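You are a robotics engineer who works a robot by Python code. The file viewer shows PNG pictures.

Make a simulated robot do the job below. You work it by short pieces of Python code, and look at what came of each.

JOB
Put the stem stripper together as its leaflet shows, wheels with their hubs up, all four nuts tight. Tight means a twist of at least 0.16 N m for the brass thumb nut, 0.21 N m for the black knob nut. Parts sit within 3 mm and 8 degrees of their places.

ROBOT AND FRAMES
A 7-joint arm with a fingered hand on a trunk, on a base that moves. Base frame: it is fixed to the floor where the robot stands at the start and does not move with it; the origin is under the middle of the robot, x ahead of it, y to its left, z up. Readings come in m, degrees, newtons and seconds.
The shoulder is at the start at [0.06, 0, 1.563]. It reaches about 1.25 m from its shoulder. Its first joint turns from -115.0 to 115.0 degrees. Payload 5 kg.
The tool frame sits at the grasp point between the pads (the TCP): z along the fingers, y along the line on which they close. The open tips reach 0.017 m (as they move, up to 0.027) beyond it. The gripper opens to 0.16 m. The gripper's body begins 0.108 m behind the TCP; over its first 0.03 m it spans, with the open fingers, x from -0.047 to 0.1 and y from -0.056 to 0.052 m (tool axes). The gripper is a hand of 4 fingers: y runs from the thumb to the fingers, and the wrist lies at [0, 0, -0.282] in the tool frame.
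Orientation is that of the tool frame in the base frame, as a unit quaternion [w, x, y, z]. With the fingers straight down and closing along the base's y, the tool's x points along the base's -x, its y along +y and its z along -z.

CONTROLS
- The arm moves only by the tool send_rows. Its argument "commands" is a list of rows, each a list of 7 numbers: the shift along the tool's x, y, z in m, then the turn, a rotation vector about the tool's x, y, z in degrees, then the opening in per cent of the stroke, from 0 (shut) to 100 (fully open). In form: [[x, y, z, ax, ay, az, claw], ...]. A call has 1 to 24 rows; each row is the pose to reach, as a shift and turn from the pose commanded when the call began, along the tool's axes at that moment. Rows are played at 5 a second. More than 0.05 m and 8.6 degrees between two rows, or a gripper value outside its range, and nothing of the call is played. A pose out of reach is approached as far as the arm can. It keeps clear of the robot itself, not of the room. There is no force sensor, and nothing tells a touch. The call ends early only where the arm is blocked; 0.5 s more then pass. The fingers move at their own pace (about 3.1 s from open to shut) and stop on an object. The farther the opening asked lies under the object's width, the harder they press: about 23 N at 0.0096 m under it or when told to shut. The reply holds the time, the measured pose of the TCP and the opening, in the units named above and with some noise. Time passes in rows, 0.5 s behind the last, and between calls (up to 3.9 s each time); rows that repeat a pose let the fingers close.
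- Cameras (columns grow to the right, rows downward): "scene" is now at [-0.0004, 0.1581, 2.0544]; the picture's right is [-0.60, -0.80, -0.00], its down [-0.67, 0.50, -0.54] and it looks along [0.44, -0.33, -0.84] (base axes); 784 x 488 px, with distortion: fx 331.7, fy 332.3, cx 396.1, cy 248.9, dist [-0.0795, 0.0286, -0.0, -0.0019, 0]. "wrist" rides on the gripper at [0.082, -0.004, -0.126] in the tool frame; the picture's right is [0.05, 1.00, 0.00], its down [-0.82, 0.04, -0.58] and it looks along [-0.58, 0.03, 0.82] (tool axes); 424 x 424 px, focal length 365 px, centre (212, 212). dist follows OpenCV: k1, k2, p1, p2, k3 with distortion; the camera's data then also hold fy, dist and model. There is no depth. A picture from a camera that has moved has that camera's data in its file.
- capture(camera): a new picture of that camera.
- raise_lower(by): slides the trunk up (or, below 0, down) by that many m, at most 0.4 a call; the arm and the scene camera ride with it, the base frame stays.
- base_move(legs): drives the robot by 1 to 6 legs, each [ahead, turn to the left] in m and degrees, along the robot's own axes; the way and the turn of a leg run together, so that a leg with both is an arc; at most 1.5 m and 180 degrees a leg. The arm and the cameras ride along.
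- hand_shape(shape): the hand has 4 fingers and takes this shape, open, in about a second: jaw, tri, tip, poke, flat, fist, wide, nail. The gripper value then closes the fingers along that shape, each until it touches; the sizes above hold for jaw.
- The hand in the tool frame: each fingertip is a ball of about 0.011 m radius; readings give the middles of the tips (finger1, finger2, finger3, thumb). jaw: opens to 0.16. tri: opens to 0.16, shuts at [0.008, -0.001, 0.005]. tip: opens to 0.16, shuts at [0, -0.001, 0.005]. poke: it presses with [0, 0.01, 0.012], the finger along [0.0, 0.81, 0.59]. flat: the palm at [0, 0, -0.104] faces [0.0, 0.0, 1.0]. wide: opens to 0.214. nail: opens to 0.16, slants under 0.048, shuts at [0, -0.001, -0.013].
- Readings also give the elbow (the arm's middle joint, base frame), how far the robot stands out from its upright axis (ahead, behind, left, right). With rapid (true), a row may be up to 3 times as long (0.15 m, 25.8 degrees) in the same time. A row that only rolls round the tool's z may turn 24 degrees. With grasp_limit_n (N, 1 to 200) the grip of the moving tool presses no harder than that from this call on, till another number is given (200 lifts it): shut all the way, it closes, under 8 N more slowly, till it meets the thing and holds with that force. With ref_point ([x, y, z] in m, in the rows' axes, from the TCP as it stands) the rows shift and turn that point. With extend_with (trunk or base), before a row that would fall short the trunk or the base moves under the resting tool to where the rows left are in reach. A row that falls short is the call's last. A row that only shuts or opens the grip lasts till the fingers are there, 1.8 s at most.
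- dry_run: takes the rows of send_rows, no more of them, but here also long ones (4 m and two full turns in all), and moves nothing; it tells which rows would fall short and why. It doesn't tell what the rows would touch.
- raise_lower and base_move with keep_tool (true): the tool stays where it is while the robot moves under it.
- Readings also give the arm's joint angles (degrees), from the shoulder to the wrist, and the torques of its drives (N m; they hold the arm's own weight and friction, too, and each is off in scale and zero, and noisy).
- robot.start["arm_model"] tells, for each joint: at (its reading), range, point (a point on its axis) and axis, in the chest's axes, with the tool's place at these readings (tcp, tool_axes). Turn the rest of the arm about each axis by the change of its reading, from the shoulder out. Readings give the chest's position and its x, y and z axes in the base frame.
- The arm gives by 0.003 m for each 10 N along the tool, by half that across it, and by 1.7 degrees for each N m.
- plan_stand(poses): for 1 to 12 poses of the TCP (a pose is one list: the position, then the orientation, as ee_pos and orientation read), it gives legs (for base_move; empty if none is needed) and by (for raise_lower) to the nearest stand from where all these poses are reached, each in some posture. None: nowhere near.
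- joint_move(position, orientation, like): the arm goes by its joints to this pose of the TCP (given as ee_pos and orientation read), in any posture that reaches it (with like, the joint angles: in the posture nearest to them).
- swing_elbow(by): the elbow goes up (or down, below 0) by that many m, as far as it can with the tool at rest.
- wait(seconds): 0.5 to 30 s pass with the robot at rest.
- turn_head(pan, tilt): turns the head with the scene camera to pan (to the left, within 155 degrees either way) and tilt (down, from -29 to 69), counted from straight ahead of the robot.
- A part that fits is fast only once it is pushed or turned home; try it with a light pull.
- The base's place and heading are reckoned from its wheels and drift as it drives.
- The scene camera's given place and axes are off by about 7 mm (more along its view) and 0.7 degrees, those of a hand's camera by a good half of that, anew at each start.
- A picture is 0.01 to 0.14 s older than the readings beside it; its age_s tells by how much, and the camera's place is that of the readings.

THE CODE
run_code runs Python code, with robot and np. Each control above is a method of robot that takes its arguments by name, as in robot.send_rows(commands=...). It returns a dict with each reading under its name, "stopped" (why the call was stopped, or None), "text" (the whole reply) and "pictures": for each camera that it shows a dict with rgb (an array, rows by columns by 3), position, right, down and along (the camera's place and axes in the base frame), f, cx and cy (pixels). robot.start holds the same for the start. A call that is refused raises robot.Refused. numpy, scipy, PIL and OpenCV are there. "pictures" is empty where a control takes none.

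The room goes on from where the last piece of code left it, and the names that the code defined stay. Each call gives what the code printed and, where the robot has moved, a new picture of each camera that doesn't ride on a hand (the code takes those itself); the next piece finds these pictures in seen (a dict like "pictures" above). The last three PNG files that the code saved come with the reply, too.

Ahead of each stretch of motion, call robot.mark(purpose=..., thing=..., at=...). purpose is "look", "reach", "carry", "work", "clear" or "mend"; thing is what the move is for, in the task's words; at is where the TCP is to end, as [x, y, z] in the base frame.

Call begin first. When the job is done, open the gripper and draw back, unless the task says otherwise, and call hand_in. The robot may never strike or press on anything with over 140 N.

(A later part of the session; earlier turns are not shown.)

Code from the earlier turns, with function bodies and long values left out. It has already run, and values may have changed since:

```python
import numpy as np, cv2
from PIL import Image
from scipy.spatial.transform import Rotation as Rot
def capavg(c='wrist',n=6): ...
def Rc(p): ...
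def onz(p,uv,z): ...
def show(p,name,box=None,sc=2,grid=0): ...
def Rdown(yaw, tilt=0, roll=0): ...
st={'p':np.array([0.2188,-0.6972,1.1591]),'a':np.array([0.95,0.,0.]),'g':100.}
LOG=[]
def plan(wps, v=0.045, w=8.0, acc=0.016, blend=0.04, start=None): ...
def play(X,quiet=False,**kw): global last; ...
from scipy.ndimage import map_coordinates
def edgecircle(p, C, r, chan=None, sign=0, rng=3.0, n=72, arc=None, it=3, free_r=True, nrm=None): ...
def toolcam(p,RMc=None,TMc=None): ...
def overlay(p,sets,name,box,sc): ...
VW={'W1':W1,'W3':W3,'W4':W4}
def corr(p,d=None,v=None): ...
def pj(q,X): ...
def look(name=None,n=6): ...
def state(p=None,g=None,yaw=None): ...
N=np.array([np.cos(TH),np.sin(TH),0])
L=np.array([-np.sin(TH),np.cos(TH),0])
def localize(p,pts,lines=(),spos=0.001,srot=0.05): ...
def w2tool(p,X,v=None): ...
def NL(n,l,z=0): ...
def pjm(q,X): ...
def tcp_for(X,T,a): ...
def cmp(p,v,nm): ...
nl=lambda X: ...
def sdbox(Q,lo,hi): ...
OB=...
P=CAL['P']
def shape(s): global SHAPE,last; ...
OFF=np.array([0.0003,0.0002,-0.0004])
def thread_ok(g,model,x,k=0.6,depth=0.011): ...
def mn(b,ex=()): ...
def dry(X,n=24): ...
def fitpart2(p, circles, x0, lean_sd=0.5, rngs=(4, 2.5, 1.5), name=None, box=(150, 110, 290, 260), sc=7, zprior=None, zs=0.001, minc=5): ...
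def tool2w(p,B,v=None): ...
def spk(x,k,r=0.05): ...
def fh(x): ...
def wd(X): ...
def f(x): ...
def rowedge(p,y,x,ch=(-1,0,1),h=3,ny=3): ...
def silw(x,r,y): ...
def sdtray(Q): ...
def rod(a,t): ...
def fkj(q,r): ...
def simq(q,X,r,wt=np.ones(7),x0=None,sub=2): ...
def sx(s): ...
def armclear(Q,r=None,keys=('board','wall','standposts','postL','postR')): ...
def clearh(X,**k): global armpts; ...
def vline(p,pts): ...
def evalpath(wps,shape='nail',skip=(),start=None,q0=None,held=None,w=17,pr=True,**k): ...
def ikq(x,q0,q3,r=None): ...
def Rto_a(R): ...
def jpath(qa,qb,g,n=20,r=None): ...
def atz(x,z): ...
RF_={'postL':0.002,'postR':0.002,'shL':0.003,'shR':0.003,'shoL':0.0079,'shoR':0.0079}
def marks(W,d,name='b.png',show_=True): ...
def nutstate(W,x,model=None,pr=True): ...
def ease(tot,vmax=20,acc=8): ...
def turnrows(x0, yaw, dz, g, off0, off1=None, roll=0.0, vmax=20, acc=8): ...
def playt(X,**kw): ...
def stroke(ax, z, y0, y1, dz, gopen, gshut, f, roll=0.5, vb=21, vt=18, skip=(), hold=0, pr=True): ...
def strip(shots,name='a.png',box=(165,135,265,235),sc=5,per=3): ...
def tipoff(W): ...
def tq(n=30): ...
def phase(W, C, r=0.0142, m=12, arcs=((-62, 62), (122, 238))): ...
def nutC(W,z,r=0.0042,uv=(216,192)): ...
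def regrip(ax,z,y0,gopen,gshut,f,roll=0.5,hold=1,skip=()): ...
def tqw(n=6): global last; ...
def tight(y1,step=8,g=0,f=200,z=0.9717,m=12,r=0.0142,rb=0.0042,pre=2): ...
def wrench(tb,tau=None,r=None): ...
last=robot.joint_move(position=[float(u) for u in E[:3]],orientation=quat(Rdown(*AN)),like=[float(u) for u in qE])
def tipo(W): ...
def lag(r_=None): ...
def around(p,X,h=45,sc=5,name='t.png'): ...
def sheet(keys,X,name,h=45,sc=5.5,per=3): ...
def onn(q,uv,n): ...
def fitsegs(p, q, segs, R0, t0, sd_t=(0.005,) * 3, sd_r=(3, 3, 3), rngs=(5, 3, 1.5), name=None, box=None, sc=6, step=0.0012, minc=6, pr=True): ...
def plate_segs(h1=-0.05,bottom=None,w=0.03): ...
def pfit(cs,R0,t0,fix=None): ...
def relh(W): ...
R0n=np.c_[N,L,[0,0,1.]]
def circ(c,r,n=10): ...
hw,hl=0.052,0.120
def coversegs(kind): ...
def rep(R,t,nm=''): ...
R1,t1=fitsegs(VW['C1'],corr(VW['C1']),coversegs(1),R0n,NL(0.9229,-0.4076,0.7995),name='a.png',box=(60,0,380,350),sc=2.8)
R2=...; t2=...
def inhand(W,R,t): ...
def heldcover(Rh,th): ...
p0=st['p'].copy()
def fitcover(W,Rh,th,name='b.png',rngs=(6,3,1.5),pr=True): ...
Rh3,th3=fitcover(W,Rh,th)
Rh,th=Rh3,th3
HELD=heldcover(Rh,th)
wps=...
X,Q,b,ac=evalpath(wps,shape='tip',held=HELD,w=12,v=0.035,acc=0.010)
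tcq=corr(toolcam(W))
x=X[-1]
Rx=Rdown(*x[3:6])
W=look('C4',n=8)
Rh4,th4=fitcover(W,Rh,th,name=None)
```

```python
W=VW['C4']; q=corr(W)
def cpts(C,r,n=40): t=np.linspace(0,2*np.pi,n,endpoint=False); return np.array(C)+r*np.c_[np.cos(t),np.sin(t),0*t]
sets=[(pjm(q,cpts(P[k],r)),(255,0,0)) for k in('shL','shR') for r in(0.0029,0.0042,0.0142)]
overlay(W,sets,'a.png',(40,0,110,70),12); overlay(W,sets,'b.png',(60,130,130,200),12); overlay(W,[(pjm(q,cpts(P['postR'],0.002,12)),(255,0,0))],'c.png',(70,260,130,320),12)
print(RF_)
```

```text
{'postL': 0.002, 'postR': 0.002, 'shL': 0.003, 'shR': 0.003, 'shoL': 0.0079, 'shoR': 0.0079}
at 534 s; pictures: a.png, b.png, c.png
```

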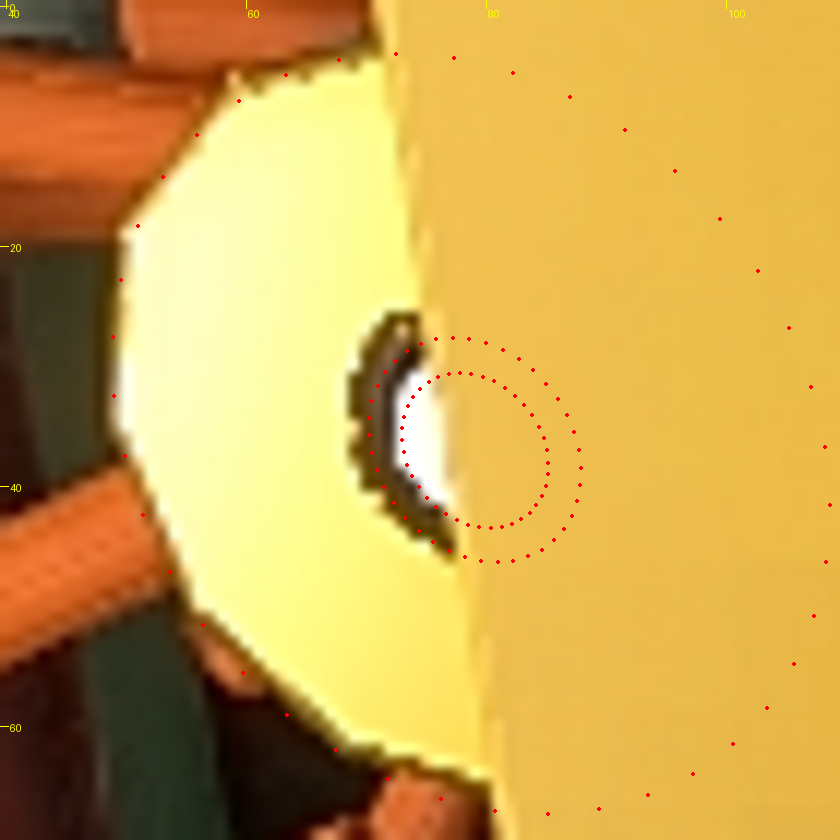

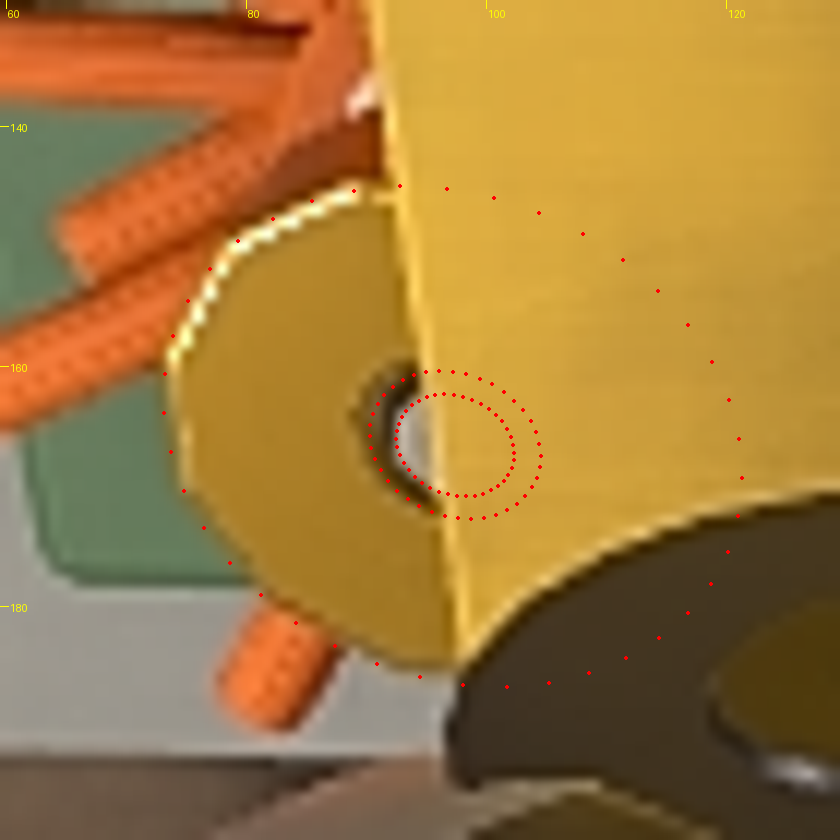

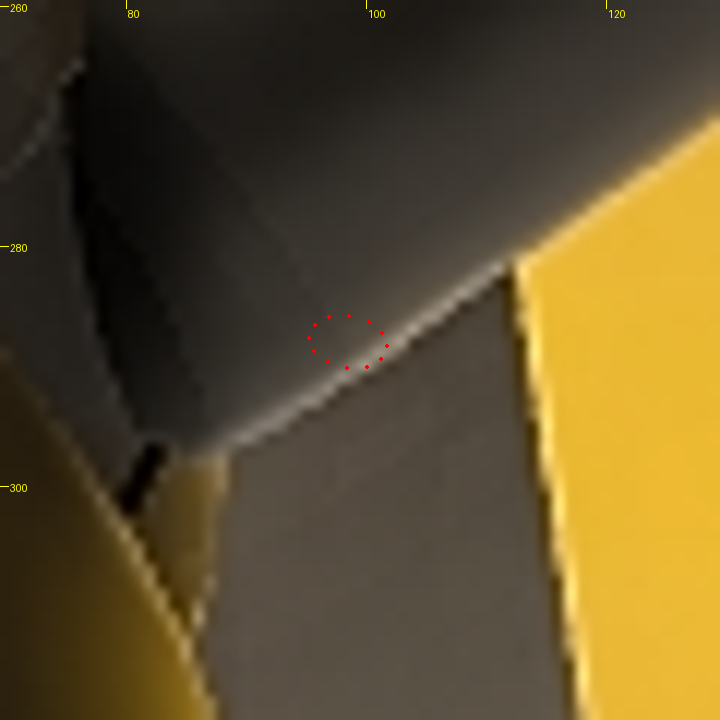

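```python
W=VW['C4']; Rh,th=Rh4,th4
pts=[(P['shL'],pj(q,P['shL'])+[-0.7,-0.7],0.4),(P['shR'],pj(q,P['shR'])+[-0.2,-0.6],0.4)]
v4,res=localize(W,pts); print((v4[:3]*1000).round(2),res.round(2)); cmp(W,v4,'C4')
def coverworld(W,Rh,th,v=None):
    q=corr(W,v=v); tcq=corr(toolcam(W)); M=Rc(q)@Rc(tcq).T; return M@Rh,tool2w(W,th,v)
Rw,tw=coverworld(W,Rh,th,v4); rep(Rw,tw)
e=Rot.from_matrix(R0n.T@Rw).as_rotvec(degrees=True)
a=st['a']+[-e[2],0,e[1]]; print(a, Rot.from_matrix(R0n.T@Rdown(*a)@st['R'].T@Rw).as_rotvec(degrees=True).round(2))
CC=(P['postL']+P['postR'])/2
pc=tcp_for(atz(CC,1.0165),th,a)-OFF; print(nl(pc), nl(st['p']+(atz(CC,1.0165)-tw)))
```

```text
[ 0.11 -0.35  0.11] [ 0.45 -0.07 -0.5   0.16]
C4 true-cmd [0.2 1.6 1. ] cam-true [-0.2  0.3 -0.1] ee-true [ 0.2  0.  -1.9] rot cam-cmd [-0.15  0.15  0.1 ]
 centre n 0.7987 l -0.3655 z 1.0244 rot about n,l,z [-0.21  0.22  0.06] holeR n 0.7988 l -0.4685 z 1.0248 holeL n 0.7985 l -0.2625 z 1.0240
[-111.5551    0.        2.6225] [-0.21  0.   -0.  ]
n 0.7385 l -0.3586 z 1.0366 n 0.7387 l -0.3598 z 1.0351
at 534 s; pictures: none, as the robot has not moved
```

```python
print(nl(CC),nl(atz(CC,1.0165)))
T=np.r_[CC[:2],1.0165]
pc=tcp_for(T,th,a)-OFF; print(nl(pc), nl(st['p']+(T-tw)))
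```

```text
n 0.7325 l -0.3565 z 1.0081 n 0.7373 l -0.3593 z 1.0165
n 0.7336 l -0.3558 z 1.0366 n 0.7338 l -0.3570 z 1.0351
at 534 s; pictures: none, as the robot has not moved
```

```python
pc=NL(0.7337,-0.3563,1.0360)
X,Q,b,ac=evalpath([dict(p=NL(0.755,-0.358,1.041),b=0.012),dict(p=pc,yaw=a[0],roll=a[2])],shape='tip',held=HELD,w=12,v=0.025,acc=0.010)
play(X,grasp_limit_n=18)
W=look('C5',n=8); show(W,'a.png',sc=2.2,grid=40); Rh5,th5=fitcover(W,Rh,th,name=None); Rw,tw=coverworld(W,Rh5,th5); rep(Rw,tw); print(nl(P['postR']),nl(P['postL']))
S=capavg('scene',8); show(S,'b.png',box=(270,180,390,310),sc=7)
```

```text
5 q [  3.  34.  -3. 119.   7.  24. -34.] q4max 119.0 {'board': (28, 'f1', 3), 'postL': (4, 'held', 4), 'postR': (5, 'held', 4)} arm {}
t 535.0 pos [0.5523, -0.601, 1.0359] err mm [ 0.6 -0.3 -0.1] w 0.0109 q [2.8, 34.7, -3.3, 118.8, 6.7, 24.6, -33.9] stop None
moved mm [ 0.01 -0.01  0.01] deg [ 0.01  0.02 -0.01] med px 0.09 313 / 319
in hand [-1.06 -2.29 19.57] holeR [-104.06   -2.43   19.57] holeL [101.95  -2.15  19.57]
 centre n 0.7338 l -0.3565 z 1.0164 rot about n,l,z [-0.22  0.26  0.06] holeR n 0.7339 l -0.4595 z 1.0168 holeL n 0.7337 l -0.2535 z 1.0160
n 0.7324 l -0.4593 z 1.0080 n 0.7325 l -0.2537 z 1.0081
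at 535 s; pictures: scene, a.png, b.png
```

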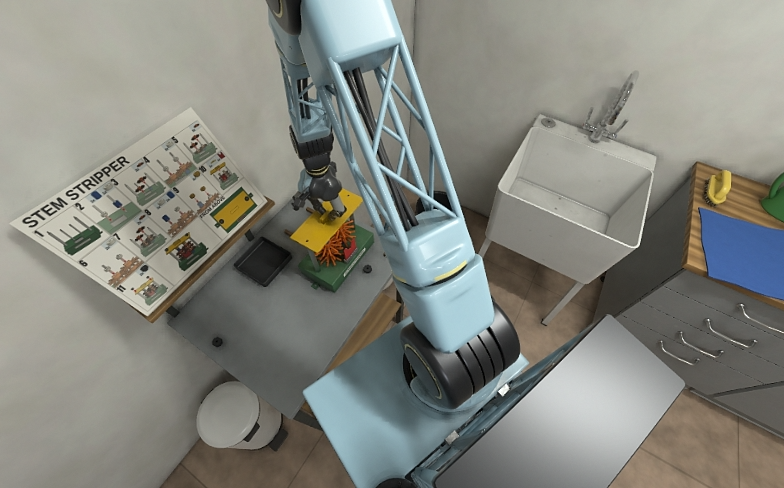

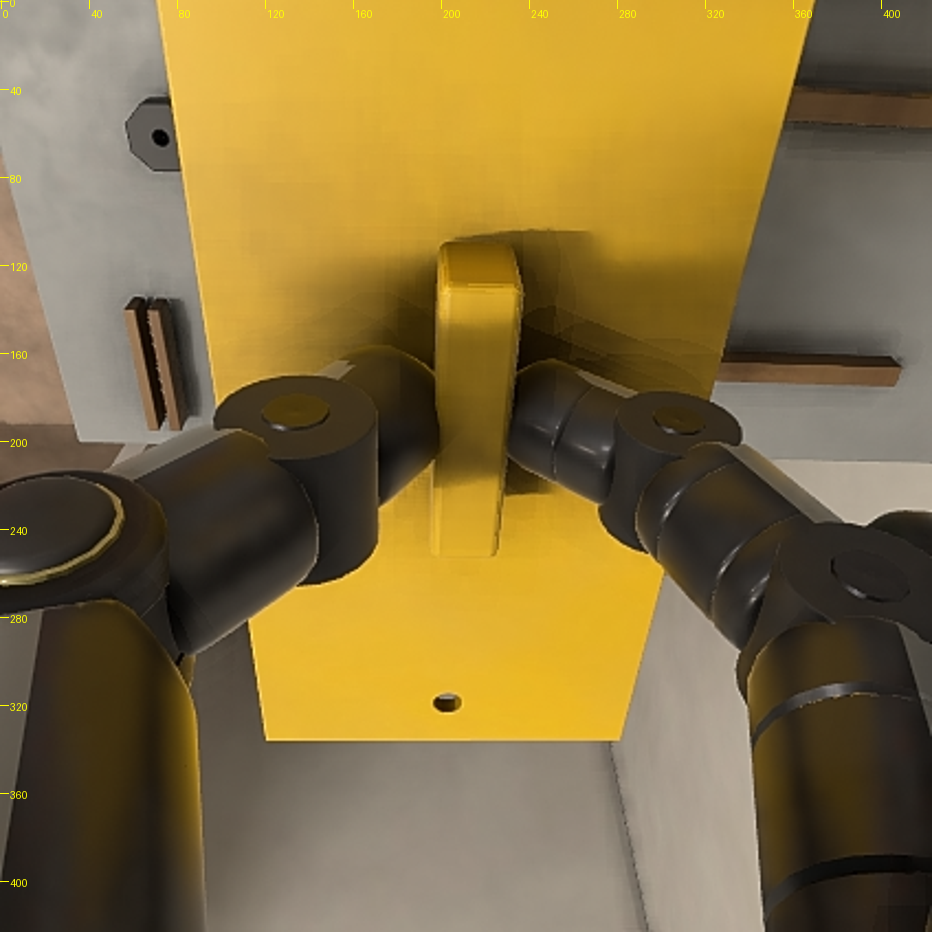

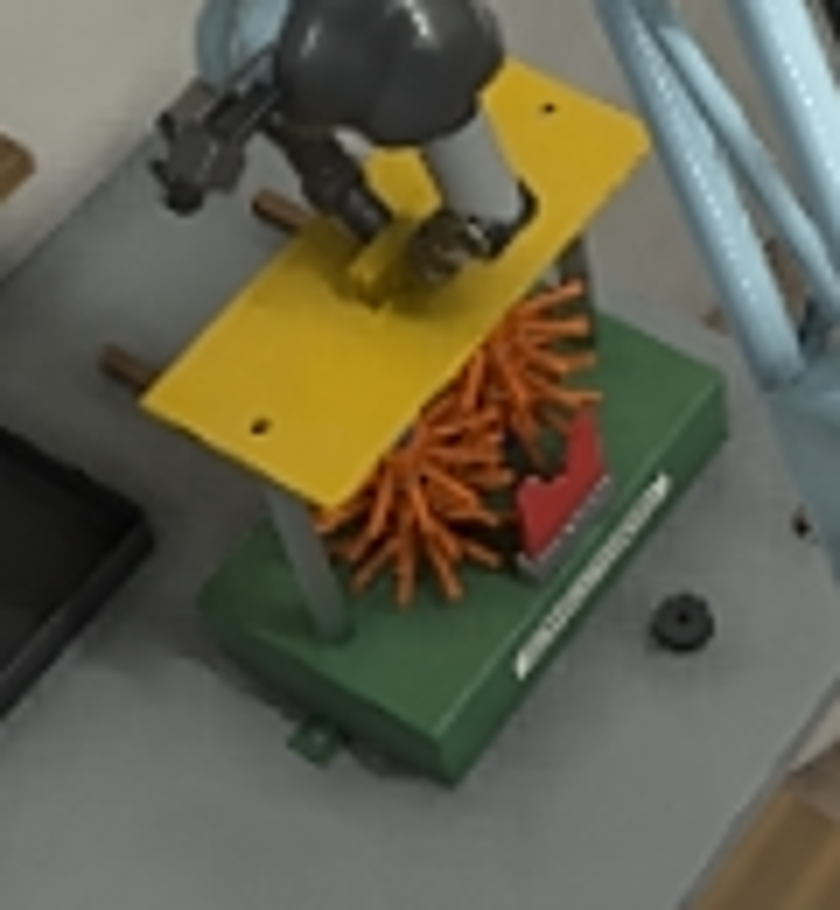

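```python
W=VW['C5']; q5=corr(W); q4=corr(VW['C4'],v=v4)
def ortho(Wp,q,n0,n1,l0,l1,z,s=0.0004):
    nn,ll=np.meshgrid(np.arange(n0,n1,s),np.arange(l1,l0,-s)); Xs=nn[...,None]*N+ll[...,None]*L+[0,0,z]
    uv=pjm(q,Xs.reshape(-1,3)).reshape(nn.shape+(2,)); im=Wp['rgb'].astype(np.float32)
    return np.stack([map_coordinates(im[...,k],[uv[...,1],uv[...,0]],order=3,mode='nearest') for k in range(3)],-1)
def align(A,B,s=0.0004):
    fa=A[...,0]-A[...,2]+0.5*A.mean(2); fb=B[...,0]-B[...,2]+0.5*B.mean(2)
    M=np.eye(2,3,dtype=np.float32); cc,M=cv2.findTransformECC(fa.astype(np.float32),fb.astype(np.float32),M,cv2.MOTION_TRANSLATION,(3,100,1e-6),None,3)
    return round(cc,3),np.array([M[0,2]*s,-M[1,2]*s])*1000
ims=[]
for nm,bx,z in [('holder',(0.578,0.604,-0.525,-0.44),0.799),('strip',(0.955,0.995,-0.49,-0.455),0.7955)]:
    A=ortho(VW['C4'],q4,*bx,z); B=ortho(W,q5,*bx,z); print(nm,align(A,B)); ims+=[A,B]
I=Image.new('RGB',(1200,700)); x=0
for A in ims: im=Image.fromarray(A.clip(0,255).astype(np.uint8)); im=im.resize((im.width*3,im.height*3)); I.paste(im,(x,0)); x+=im.width+10
I.save('a.png')
e=edgecircle(q5,onz(q5,(72.5,62),0.7992),0.0032,sign=1,rng=2); print('knob1',nl(e['C']),nl(P['knob1']),e['r'])
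for k in ['V8','V9']:
    qq=corr(VW[k]); e=edgecircle(qq,P['knob1'],0.0032,sign=1,rng=3); print(k,nl(e['C']),e['r'])
cmp(W,np.zeros(6),'C5')
```

```text
holder (0.899, array([0.4354, 2.3988], dtype=float32))
strip (0.769, array([0.0581, 0.3073], dtype=float32))
knob1 n 0.6114 l -0.3652 z 0.7992 n 0.6108 l -0.3654 z 0.7992 0.003470874237194711
V8 n 0.6105 l -0.3645 z 0.7992 0.0035035070539688284
V9 n 0.6112 l -0.3641 z 0.7992 0.003502575470068806
C5 true-cmd [1.6 0.9 0.1] cam-true [0. 0. 0.] ee-true [-1.  -1.  -0.2] rot cam-cmd [-0.09  0.38  0.16]
at 535 s; pictures: a.png
```

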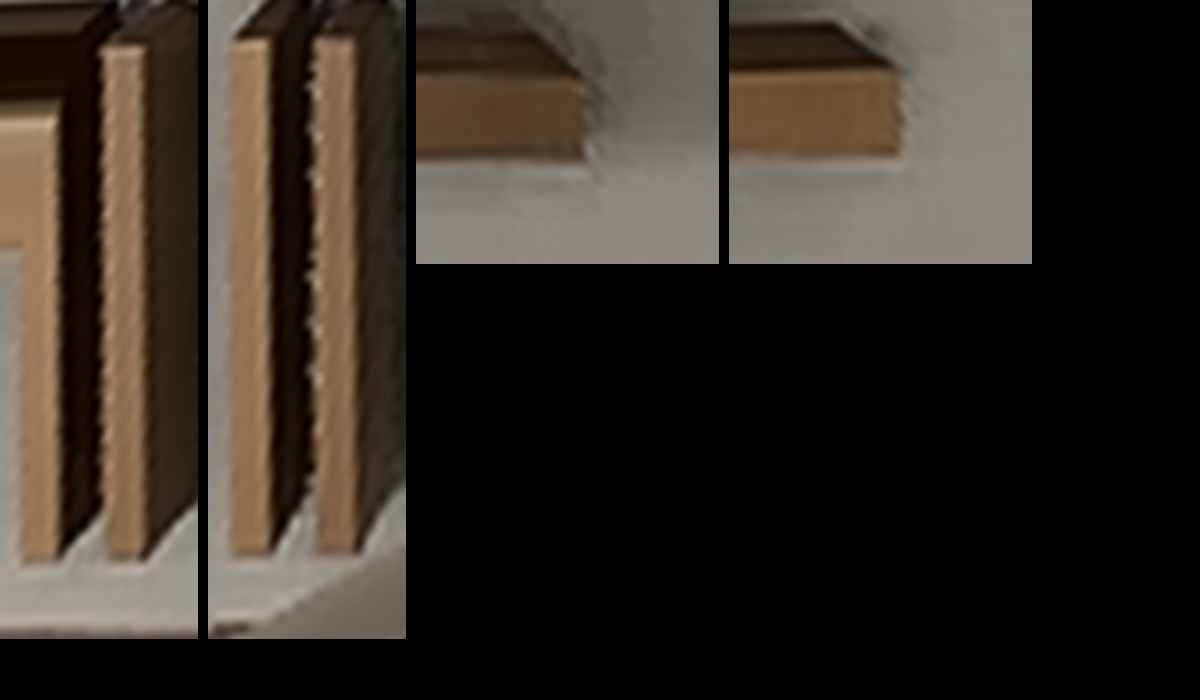

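```python
p1=st['p']-N*0.0009+L*0.0003
X=np.array([state(p=p1-[0,0,d]) for d in(0.002,0.005,0.008,0.0105,0.0125)])
play(X,grasp_limit_n=18)
W=look('C6',n=8); Rh6,th6=fitcover(W,Rh,th,name=None); Rw,tw=coverworld(W,Rh6,th6); rep(Rw,tw)
strip([VW['C5'],W],'a.png',box=(178,295,228,345),sc=10,per=2)
S=capavg('scene',8); show(S,'b.png',box=(280,180,380,280),sc=8)
```

```text
t 536.4 pos [0.552, -0.5994, 1.0238] err mm [1.  0.7 0.3] w 0.0109 q [3.7, 35.7, -2.5, 119.2, 7.2, 23.0, -34.5] stop None
moved mm [0.01 0.01 0.02] deg [ 0.01  0.04 -0.03] med px 0.1 310 / 319
in hand [-1.04 -2.29 19.56] holeR [-104.04   -2.47   19.56] holeL [101.97  -2.11  19.56]
 centre n 0.7316 l -0.3555 z 1.0043 rot about n,l,z [ 0.16 -0.14 -0.04] holeR n 0.7315 l -0.4585 z 1.0040 holeL n 0.7316 l -0.2525 z 1.0045
at 536 s; pictures: scene, a.png, b.png
```

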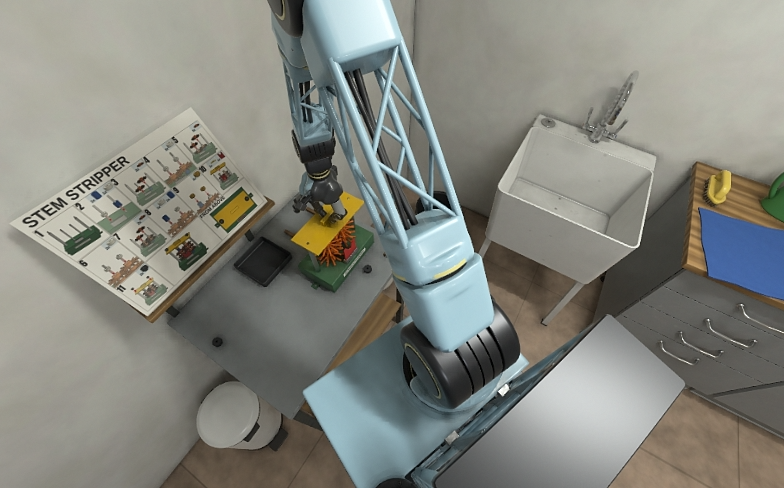

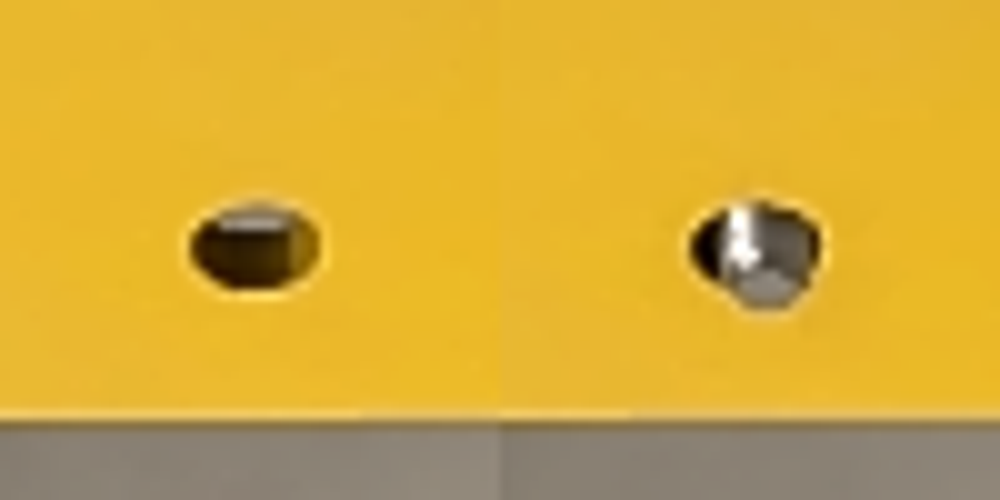

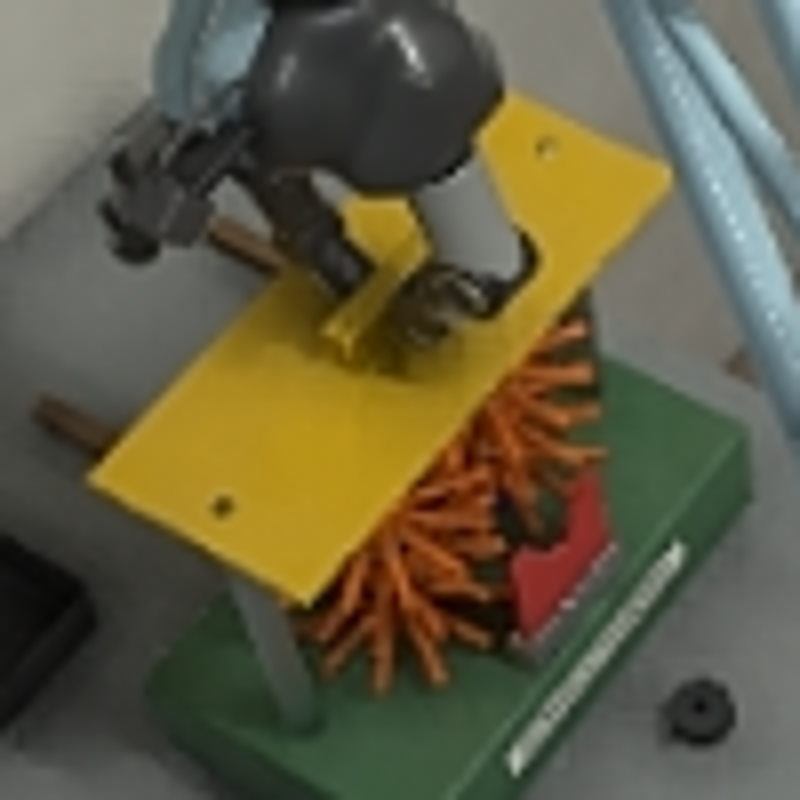

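```python
p1=st['p']+N*0.0004-L*0.0004
X=np.array([state(p=p1-[0,0,d]) for d in(0.003,0.0065,0.009,0.0107,0.0117)])
play(X,grasp_limit_n=18)
W=look('C7',n=8); Rh7,th7=fitcover(W,Rh,th,name=None); Rw,tw=coverworld(W,Rh7,th7); rep(Rw,tw); print(last['joint torques'],last['fingertips'])
strip([VW['C6'],W],'a.png',box=(178,295,228,345),sc=10,per=2)
q=corr(W); e=edgecircle(q,P['postR'],0.002,sign=0,rng=2,free_r=False); print(e['uv'],pj(q,P['postR']))
```

```text
t 537.6 pos [0.5517, -0.6006, 1.0137] err mm [0.5 0.  1.9] w 0.0109 q [3.9, 36.8, -2.2, 119.0, 7.2, 22.0, -34.6] stop None
moved mm [0.04 0.05 0.1 ] deg [-0.06  0.2  -0.01] med px 0.1 313 / 319
in hand [-1.   -2.25 19.48] holeR [-104.     -2.38   19.36] holeL [102.01  -2.12  19.6 ]
 centre n 0.7318 l -0.3574 z 0.9945 rot about n,l,z [0.11 0.07 0.09] holeR n 0.7319 l -0.4604 z 0.9943 holeL n 0.7316 l -0.2544 z 0.9947
[-2.26, -33.48, -1.74, -9.36, -0.13, -0.4, -0.04] [[0.03, 0.0956, 0.0047], [-0.001, 0.0128, 0.0054], [-0.0296, 0.0944, 0.0043], [-0.0002, -0.0179, 0.0029]]
[204.7852 338.3039] [204.5353 337.5419]
at 538 s; pictures: scene, a.png
```

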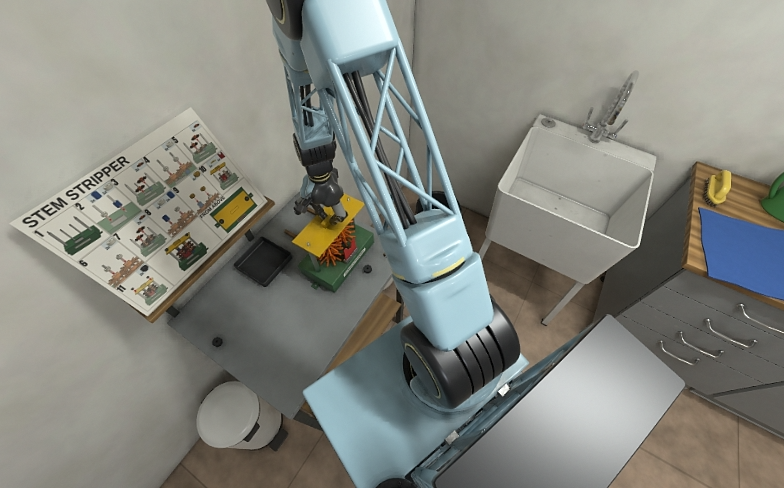

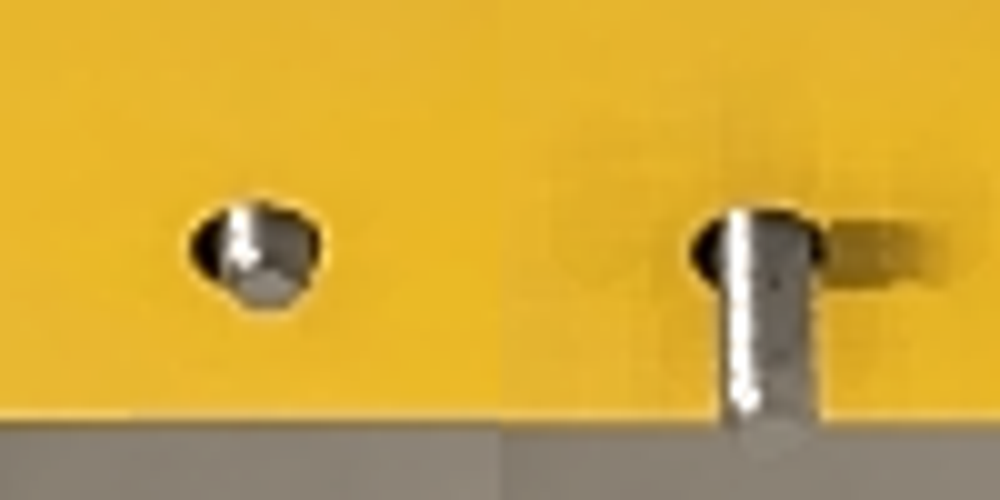

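```python
for i,(s,r) in enumerate(LOG):
    if r.get('shape')=='jaw' and r['grip_width']<0.06: print(i,round(s['g']*1.6,1),r['grip_width'],r['fingertips'])
I=Image.new('RGB',(1200,800))
k2=NL(0.870,0.105,0.799); j=0
for k,Wp in VW.items():
    for K in (P['knob1'],k2):
        q=corr(Wp); d=K-q['position']
        if d@q['along']<0.05: continue
        uv=pj(q,K); ang=np.degrees(np.arccos(-d[2]/np.linalg.norm(d)))
        if 25<uv.min() and uv.max()<400 and ang>28 and np.linalg.norm(d)<0.42 and j<12:
            h=0.03*365/np.linalg.norm(d); im=Image.fromarray(Wp['rgb']).crop((int(uv[0]-h),int(uv[1]-h),int(uv[0]+h),int(uv[1]+h))).resize((300,266),Image.BICUBIC)
            I.paste(Image.fromarray((255*(np.array(im)/255)**0.6).astype(np.uint8)),(300*(j%4),266*(j//4))); print(j,k,round(ang),round(np.linalg.norm(d),2),uv.round()); j+=1
I.save('a.png')
```

```text
1 38.0 0.0404 [[0.0302, 0.0297, 0.0071], [0.0001, 0.0291, 0.0058], [-0.03, 0.0299, 0.0054], [0.0003, -0.0329, 0.0035]]
2 36.0 0.038 [[0.0302, 0.0293, 0.006], [0.0001, 0.0291, 0.0058], [-0.0302, 0.0294, 0.0066], [-0.0003, -0.0313, 0.0038]]
3 14.0 0.0197 [[0.0299, 0.016, 0.0045], [0.0001, 0.0212, 0.0058], [-0.0301, 0.0172, 0.0051], [0.0007, -0.0183, 0.0027]]
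4 14.0 0.0145 [[0.0308, 0.0175, 0.0062], [0.0003, 0.0173, 0.0057], [-0.0297, 0.0169, 0.0054], [-0.0007, -0.0178, 0.0034]]
5 34.0 0.035 [[0.0296, 0.0269, 0.0066], [0.0001, 0.0274, 0.0062], [-0.0305, 0.0267, 0.0059], [0.0, -0.0291, 0.0032]]
6 16.0 0.0215 [[0.0306, 0.0194, 0.0049], [0.0001, 0.0202, 0.0057], [-0.0298, 0.0198, 0.0045], [0.0001, -0.0222, 0.0031]]
7 16.0 0.0181 [[0.0302, 0.017, 0.0069], [0.0001, 0.0202, 0.0057], [-0.0309, 0.018, 0.0064], [0.0003, -0.0209, 0.004]]
8 16.0 0.0172 [[0.0302, 0.017, 0.0069], [0.0, 0.0194, 0.006], [-0.0309, 0.018, 0.0064], [0.0003, -0.022, 0.0035]]
9 16.0 0.0172 [[0.0302, 0.017, 0.0069], [0.0, 0.0194, 0.006], [-0.0309, 0.018, 0.0064], [0.0003, -0.022, 0.0035]]
10 16.0 0.0172 [[0.0302, 0.017, 0.0069], [0.0, 0.0194, 0.006], [-0.0309, 0.018, 0.0064], [0.0003, -0.022, 0.0035]]
11 16.0 0.017 [[0.0302, 0.017, 0.0069], [0.0, 0.0202, 0.0065], [-0.0309, 0.018, 0.0064], [-0.0004, -0.0208, 0.0042]]
12 16.0 0.0149 [[0.0302, 0.0182, 0.0066], [0.0, 0.0186, 0.0071], [-0.0299, 0.0188, 0.007], [-0.0004, -0.0208, 0.0042]]
13 36.0 0.0338 [[0.0306, 0.0293, 0.0065], [0.0003, 0.0291, 0.0069], [-0.0302, 0.0285, 0.0075], [-0.0002, -0.0305, 0.0049]]
14 38.0 0.0354 [[0.0306, 0.0293, 0.0065], [-0.0003, 0.03, 0.0064], [-0.0302, 0.0285, 0.0075], [0.0001, -0.0307, 0.0053]]
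15 14.0 0.0184 [[0.03, 0.0162, 0.0043], [-0.0001, 0.0213, 0.0076], [-0.0296, 0.0166, 0.0048], [-0.0002, -0.0202, 0.0031]]
16 14.0 0.0177 [[0.03, 0.0162, 0.0043], [-0.0009, 0.0209, 0.0069], [-0.029, 0.0144, 0.0047], [-0.0002, -0.0202, 0.0031]]
17 14.0 0.0177 [[0.03, 0.0162, 0.0043], [-0.0009, 0.0209, 0.0069], [-0.029, 0.0144, 0.0047], [-0.0002, -0.0202, 0.0031]]
18 14.0 0.0177 [[0.03, 0.0162, 0.0043], [-0.0009, 0.0209, 0.0069], [-0.029, 0.0144, 0.0047], [-0.0002, -0.0202, 0.0031]]
19 14.0 0.0176 [[0.03, 0.0162, 0.0043], [-0.0009, 0.0209, 0.0069], [-0.029, 0.0144, 0.0047], [0.0002, -0.0211, 0.0028]]
20 36.0 0.0354 [[0.0299, 0.0286, 0.0068], [0.0003, 0.0291, 0.0066], [-0.0297, 0.0276, 0.0063], [-0.0003, -0.0294, 0.0034]]
21 44.0 0.043 [[0.0295, 0.0324, 0.0058], [-0.0003, 0.0325, 0.008], [-0.0305, 0.0315, 0.006], [0.0003, -0.0339, 0.0036]]
22 22.0 0.0275 [[0.0301, 0.023, 0.0055], [0.0, 0.0264, 0.0066], [-0.0298, 0.023, 0.0059], [0.0, -0.0275, 0.0043]]
23 20.0 0.0252 [[0.0298, 0.0211, 0.0047], [-0.0003, 0.0235, 0.0061], [-0.0306, 0.0208, 0.0046], [-0.0002, -0.0255, 0.0043]]
24 20.0 0.0244 [[0.0301, 0.0206, 0.0055], [-0.0001, 0.025, 0.0063], [-0.0304, 0.0181, 0.005], [-0.0001, -0.023, 0.004]]
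25 20.0 0.0237 [[0.0301, 0.0206, 0.0055], [0.0008, 0.025, 0.0066], [-0.0304, 0.0181, 0.005], [0.0003, -0.0243, 0.0037]]
26 20.0 0.0237 [[0.0301, 0.0206, 0.0055], [0.0008, 0.025, 0.0066], [-0.0304, 0.0181, 0.005], [0.0003, -0.0243, 0.0037]]
27 20.0 0.0237 [[0.0301, 0.0206, 0.0055], [0.0008, 0.025, 0.0066], [-0.0304, 0.0181, 0.005], [0.0003, -0.0243, 0.0037]]
28 44.0 0.0431 [[0.0304, 0.0323, 0.0053], [0.0004, 0.0329, 0.0069], [-0.0299, 0.0323, 0.0063], [0.0004, -0.0354, 0.0035]]
29 44.0 0.0434 [[0.0304, 0.0323, 0.0053], [-0.0006, 0.0321, 0.0064], [-0.0299, 0.0323, 0.0063], [0.0004, -0.0354, 0.0035]]
30 20.0 0.0302 [[0.0302, 0.0229, 0.0049], [0.0004, 0.0259, 0.0062], [-0.0297, 0.0226, 0.005], [0.0001, -0.0251, 0.0031]]
31 20.0 0.028 [[0.0309, 0.0241, 0.0062], [0.0004, 0.0259, 0.0062], [-0.0299, 0.0235, 0.0062], [-0.0006, -0.0254, 0.004]]
32 20.0 0.0255 [[0.0295, 0.0224, 0.006], [0.0001, 0.0251, 0.0071], [-0.0301, 0.0221, 0.0062], [0.0004, -0.0263, 0.0042]]
33 20.0 0.0255 [[0.0295, 0.0224, 0.006], [0.0001, 0.0251, 0.0071], [-0.0301, 0.0221, 0.0062], [0.0004, -0.0263, 0.0042]]
34 20.0 0.0252 [[0.0295, 0.0224, 0.006], [0.0005, 0.0259, 0.0068], [-0.0298, 0.0213, 0.0058], [0.0002, -0.0254, 0.0039]]
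35 44.0 0.0439 [[0.0301, 0.032, 0.0058], [-0.0001, 0.0332, 0.0065], [-0.0309, 0.032, 0.0056], [-0.0007, -0.0356, 0.0038]]
36 36.0 0.0338 [[0.0297, 0.0245, 0.0059], [0.0003, 0.0268, 0.0061], [-0.0301, 0.0273, 0.0062], [0.0007, -0.0303, 0.0047]]
37 36.0 0.0366 [[0.0303, 0.0284, 0.0057], [0.0001, 0.0285, 0.0061], [-0.0306, 0.0292, 0.0062], [0.0007, -0.0303, 0.0047]]
60 44.0 0.0456 [[0.0299, 0.0319, 0.0063], [0.0, 0.0315, 0.0056], [-0.029, 0.0324, 0.0057], [-0.0002, -0.0375, 0.0036]]
61 20.0 0.0287 [[0.0298, 0.0225, 0.0047], [-0.0001, 0.0266, 0.0063], [-0.03, 0.0206, 0.0064], [-0.0005, -0.0252, 0.0032]]
62 20.0 0.0279 [[0.0298, 0.022, 0.0047], [-0.0002, 0.0268, 0.0063], [-0.03, 0.0206, 0.0064], [-0.0005, -0.0252, 0.0032]]
63 20.0 0.0275 [[0.0298, 0.022, 0.0047], [-0.0002, 0.0268, 0.0063], [-0.03, 0.0206, 0.0064], [-0.0003, -0.0241, 0.0024]]
64 20.0 0.0275 [[0.0298, 0.022, 0.0047], [-0.0002, 0.0268, 0.0063], [-0.03, 0.0206, 0.0064], [-0.0003, -0.0241, 0.0024]]
65 20.0 0.0275 [[0.0298, 0.022, 0.0047], [-0.0001, 0.0267, 0.0056], [-0.03, 0.0206, 0.0064], [-0.0003, -0.0249, 0.0035]]
66 44.0 0.0449 [[0.0306, 0.0321, 0.0058], [-0.0006, 0.034, 0.0055], [-0.03, 0.0319, 0.0062], [0.0, -0.0357, 0.0043]]
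67 44.0 0.0444 [[0.0306, 0.0321, 0.0058], [0.0001, 0.0329, 0.0067], [-0.03, 0.0319, 0.0062], [0.0, -0.0357, 0.0043]]
68 20.0 0.0284 [[0.0305, 0.0237, 0.0056], [-0.0006, 0.0261, 0.0064], [-0.0298, 0.024, 0.0063], [0.0, -0.0258, 0.0037]]
69 20.0 0.0262 [[0.03, 0.0223, 0.0069], [-0.0001, 0.0255, 0.0063], [-0.0299, 0.0217, 0.0062], [0.0, -0.0258, 0.0037]]
70 20.0 0.0236 [[0.0299, 0.0208, 0.0059], [-0.0001, 0.0255, 0.0063], [-0.0307, 0.0214, 0.0063], [-0.0002, -0.025, 0.004]]
71 20.0 0.0236 [[0.0299, 0.0208, 0.0059], [-0.0001, 0.0255, 0.0063], [-0.0307, 0.0214, 0.0063], [-0.0002, -0.025, 0.004]]
72 20.0 0.0236 [[0.0299, 0.0208, 0.0059], [0.0001, 0.0253, 0.0072], [-0.0307, 0.0214, 0.0063], [-0.0002, -0.025, 0.004]]
73 44.0 0.045 [[0.0298, 0.0321, 0.0058], [0.0003, 0.0326, 0.0065], [-0.0306, 0.0319, 0.0061], [0.0, -0.0348, 0.0037]]
74 44.0 0.0447 [[0.0298, 0.0321, 0.0058], [0.0003, 0.0326, 0.0065], [-0.0306, 0.0319, 0.0061], [0.0, -0.0348, 0.0037]]
0 W4 50 0.29 [323. 296.]
1 W5 61 0.26 [343. 372.]
2 W12 29 0.4 [125. 150.]
3 W21 62 0.37 [218. 396.]
4 N1 30 0.2 [ 80. 145.]
5 N2 62 0.37 [ 73. 386.]
6 N1t 34 0.37 [183. 205.]
7 N2done 33 0.36 [148. 193.]
at 538 s; pictures: a.png
```

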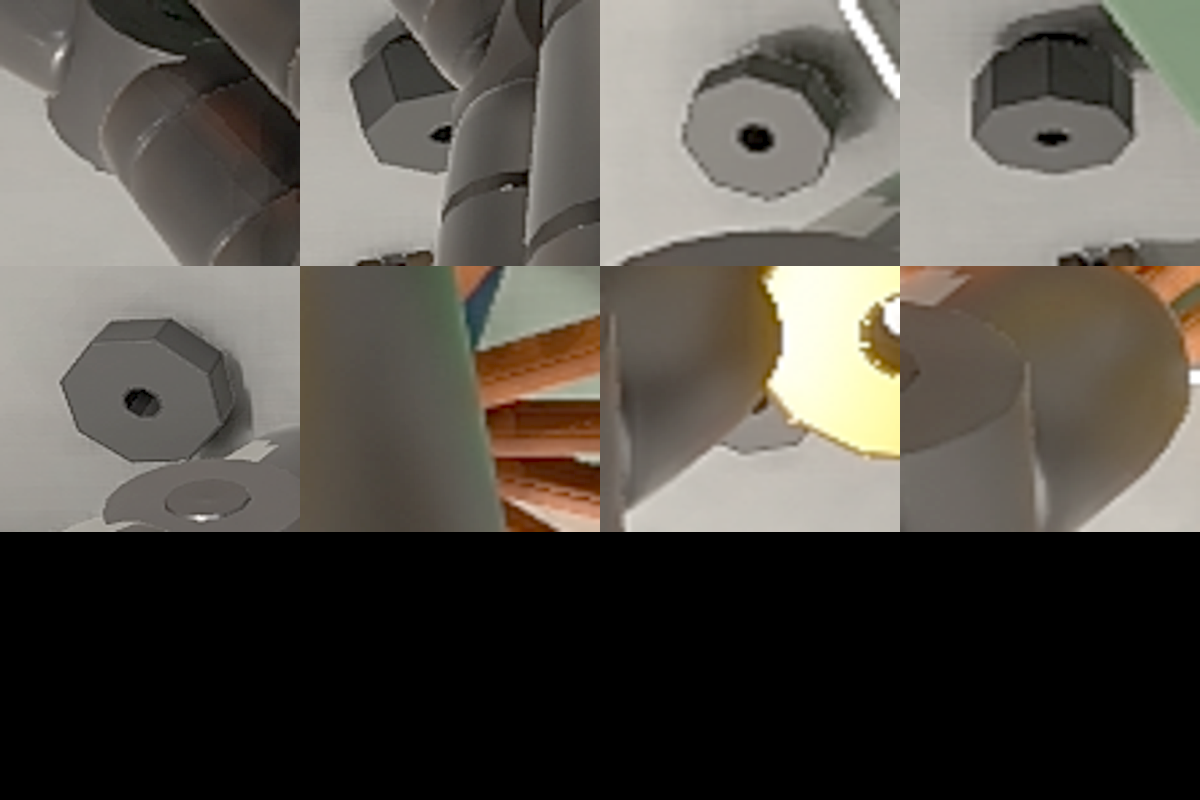

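```python
OB['cover']=lambda Q:np.minimum(sdbox(Q,[0.680,-0.4775,0.99],[0.7845,-0.2365,0.9943]),sdbox(Q,[0.725,-0.3875,0.99],[0.7395,-0.3265,1.0145]))
for k in ['V8','V9']:
    qq=corr(VW[k]); e=edgecircle(qq,P['knob1'],0.0035,sign=1,rng=3); print(k,nl(e['C']),phase(VW[k],e['C'],r=0.0162,m=8,arcs=((-180,180),)))
K1=NL(0.611,-0.3646,0.7992)
BJ=np.array([0,0.0003,0.005])
s0=dict(p=st['p']+[0,0,0.04],a=st['a'].copy(),g=100)
for yaw,tilt in [(-21.5,0),(-21.5,5),(-21.5,10),(-21.5,15),(-10,5),(-10,10),(-201.5,-10),(-201.5,0)]:
    a=(yaw,tilt,1.2); pt=tcp_for(K1-[0,0,0.003],BJ,a)
    print(yaw,tilt,end=' ')
    X,Q,b,ac=evalpath([dict(p=NL(0.60,-0.36,1.06),yaw=yaw,tilt=tilt,g=60),dict(p=pt+[0,0,0.06]-N*0.01,g=44),dict(p=pt,g=42,roll=1.2)],shape='jaw',start=s0,skip=('knob1','table'))
    print('   q6',Q[:,5].round(),'wd',wd(X).min().round(3),armclear(Q,keys=('cover',)))
```

```text
V8 n 0.6105 l -0.3645 z 0.7992 (np.float64(3.2), np.float64(14.8), np.float64(-9.93))
V9 n 0.6112 l -0.3641 z 0.7992 (np.float64(3.6), np.float64(14.86), np.float64(-7.68))
-21.5 0 19 q [ 12.  64.  -1. 120. -31.  -4. -94.] q4max 132.0 {'base': (4, 'f3', 18), 'slot': (12, 'f3', 18), 'stackL': (24, 'palm', 18), 'stackR': (15, 'box', 18), 'vhold': (28, 'th', 18), 'vplate': (8, 'palm', 18), 'cover': (17, 'box', 16)} arm {}
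   q6 [22. 21. 21. 21. 20. 20. 20. 20. 20. 20. 20. 20. 16. 11.  7.  3. -1. -3. -4.] wd 0.471 {'cover': (np.float64(0.028065346965623843), 18)}
-21.5 5 19 q [ 14.  64.  -2. 123. -30. -11. -97.] q4max 134.0 {'base': (5, 'f3', 18), 'slot': (16, 'f3', 17), 'stackR': (27, 'box', 18), 'vhold': (27, 'th', 18), 'vplate': (18, 'palm', 18), 'cover': (28, 'f2', 5)} arm {}
   q6 [ 22.  21.  20.  19.  18.  17.  16.  16.  15.  15.  15.  14.   9.   4.  -1.  -5.  -8. -10. -11.] wd 0.451 {'cover': (np.float64(0.04880751613782872), 18)}
-21.5 10 19 q [  15.   64.   -2.  125.  -29.  -18. -100.] q4max 137.0 {'base': (5, 'f3', 18), 'slot': (17, 'f3', 17), 'vhold': (26, 'th', 18), 'vplate': (21, 'f3', 17), 'cover': (28, 'f2', 5)} arm {}
   q6 [ 22.  21.  19.  18.  16.  14.  13.  11.  10.   9.   9.   8.   3.  -3.  -8. -12. -15. -17. -18.] wd 0.432 {'cover': (np.float64(0.07011282942583624), 18)}
-21.5 15 19 q [  18.   65.   -2.  127.  -29.  -25. -102.] q4max 139.0 {'base': (6, 'f3', 18), 'slot': (18, 'f3', 17), 'vhold': (25, 'th', 18), 'vplate': (21, 'f3', 17), 'cover': (28, 'f2', 5)} arm {}
   q6 [ 21.  20.  18.  16.  14.  11.   9.   7.   5.   3.   2.   2.  -4. -10. -15. -19. -23. -25. -25.] wd 0.415 {'cover': (np.float64(0.0916121940042538), 18)}
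-10 5 21 q [  14.   64.   -1.  122.  -35.  -10. -104.] q4max 134.0 {'base': (12, 'f3', 20), 'slot': (25, 'f3', 18), 'stackR': (26, 'palm', 20), 'vplate': (13, 'palm', 20), 'cover': (28, 'box', 19)} arm {}
   q6 [ 22.  21.  20.  20.  19.  18.  17.  17.  16.  16.  16.  16.  16.  16.  11.   6.   1.  -3.  -7.  -9. -10.] wd 0.457 {'cover': (np.float64(0.04716042776398243), 20)}
-10 10 21 q [  18.   64.   -0.  124.  -34.  -16. -108.] q4max 136.0 {'base': (12, 'f3', 20), 'slot': (25, 'f3', 18), 'vhold': (29, 'th', 20), 'vplate': (24, 'palm', 20), 'cover': (29, 'f2', 5)} arm {}
   q6 [ 22.  21.  20.  18.  17.  16.  14.  13.  12.  11.  11.  11.  11.  11.   6.   0.  -5.  -9. -13. -15. -16.] wd 0.441 {'cover': (np.float64(0.06792413056112045), 20)}
-201.5 -10 19 q [ 41.  69.  24. 126.  37. -25.  -1.] q4max 139.0 {'base': (5, 'f1', 18), 'slot': (19, 'f1', 16), 'stackL': (17, 'cam', 18), 'stackR': (6, 'cam', 18), 'vhold': (22, 'f3', 18), 'vplate': (13, 'cam', 18), 'cover': (-4, 'cam', 16)} arm {}
   q6 [ 22.  22.  21.  20.  19.  18.  16.  15.  13.  11.   8.   5.  -5. -13. -19. -23. -25. -25. -25.] wd 0.416 {'cover': (np.float64(0.07082202030665496), 18)}
-201.5 0 19 q [ 17.  64.   5. 121.  44.  -8.   9.] q4max 134.0 {'base': (4, 'f1', 18), 'slot': (19, 'f1', 16), 'shL': (29, 'cam', 18), 'shR': (27, 'cam', 18), 'stackL': (-2, 'cam', 18), 'stackR': (-17, 'cam', 18), 'nutL': (19, 'cam', 17), 'nutR': (19, 'cam', 17), 'vhold': (24, 'f3', 18), 'vplate': (8, 'palm', 18), 'cover': (-17, 'cam', 16)} arm {}
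   q6 [22. 21. 20. 20. 19. 18. 18. 18. 18. 17. 17. 17. 12.  6.  1. -4. -7. -8. -8.] wd 0.456 {'cover': (np.float64(0.028736892214628586), 18)}
at 538 s; pictures: none, as the robot has not moved
```

```python
pu=st['p']+[0,0,0.045]-N*0.012
a=(-15,5,1.2); pt=tcp_for(K1-[0,0,0.003],BJ,a)
s0=dict(p=pu,a=st['a'].copy(),g=100)
wps=[dict(p=NL(0.615,-0.360,1.062),yaw=-55,tilt=3,g=90,b=0.04),dict(p=NL(0.592,-0.363,0.985),yaw=-15,tilt=6,roll=1.2,g=55,b=0.04),dict(p=pt+[0,0,0.05]-N*0.006,tilt=5,g=44)]
X,Q,b,ac=evalpath(wps,shape='jaw',start=s0); print(Q[:,5].round(),wd(X).min(),armclear(Q,keys=('cover',)), np.diff(np.r_[160,X[:,6]*1.6]).round())
print(mn(clearh(np.array([sx(s0)]),shape='jaw')))
X1=plan([dict(p=st['p']+[0,0,0.02],g=40,b=0.01),dict(p=pu,g=60)],start=dict(p=st['p'],a=st['a'],g=30/1.6)); print(mn(clearh(X1,shape='tip')))
```

```text
17 q [ 15.  58.   0. 125. -35.  -7. -99.] q4max 133.0 {'base': (16, 'f3', 16), 'slot': (21, 'f3', 16), 'vplate': (25, 'f3', 16), 'cover': (28, 'box', 16)} arm {}
[22. 21. 20. 18. 17. 16. 15. 14. 13. 10.  8.  6.  3. -1. -5. -6. -7.] 0.44535375180744136 {'cover': (np.float64(0.07095926224060836), 16)} [ -3.  -7. -10. -10. -10. -10. -10.  -9.  -8.  -7.  -7.  -7.  -8.  -5.  -3.  -2.  -1.]
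board-f1 48
cover-th 11
at 538 s; pictures: none, as the robot has not moved
```

```python
robot.mark(purpose='clear',thing='yellow cover',at=[float(u) for u in pu])
play(np.vstack([[state(g=26)],X1]),grasp_limit_n=18)
Wc8=look('C8',n=6)
robot.mark(purpose='reach',thing='black knob nut',at=[float(u) for u in pt])
shape('jaw')
X,Q,b,ac=evalpath(wps,shape='jaw')
play(X)
W=look('K1'); show(W,'a.png',sc=2,grid=40); show(Wc8,'b.png',sc=2,grid=40); print(last["joints allow a turn about the tool's z of"])
```

```text
t 539.8 pos [0.5402, -0.5977, 1.0567] err mm [ 0.1 -1.5 -0.1] w 0.06 q [4.2, 31.6, -2.7, 120.7, 6.5, 25.6, -34.6] stop None
17 q [  18.   52.    3.  129.  -31.   -4. -105.] q4max 135.0 {'base': (16, 'f3', 16), 'slot': (21, 'f3', 16), 'vplate': (25, 'f3', 16), 'cover': (28, 'box', 16)} arm {}
t 544.5 pos [0.428, -0.5625, 0.8492] err mm [-0.5 -1.  -2. ] w 0.0436 q [18.4, 52.6, 2.3, 128.9, -33.7, -4.9, -102.2] stop None
[360.0, -130.0]
at 545 s; pictures: scene, a.png, b.png
```

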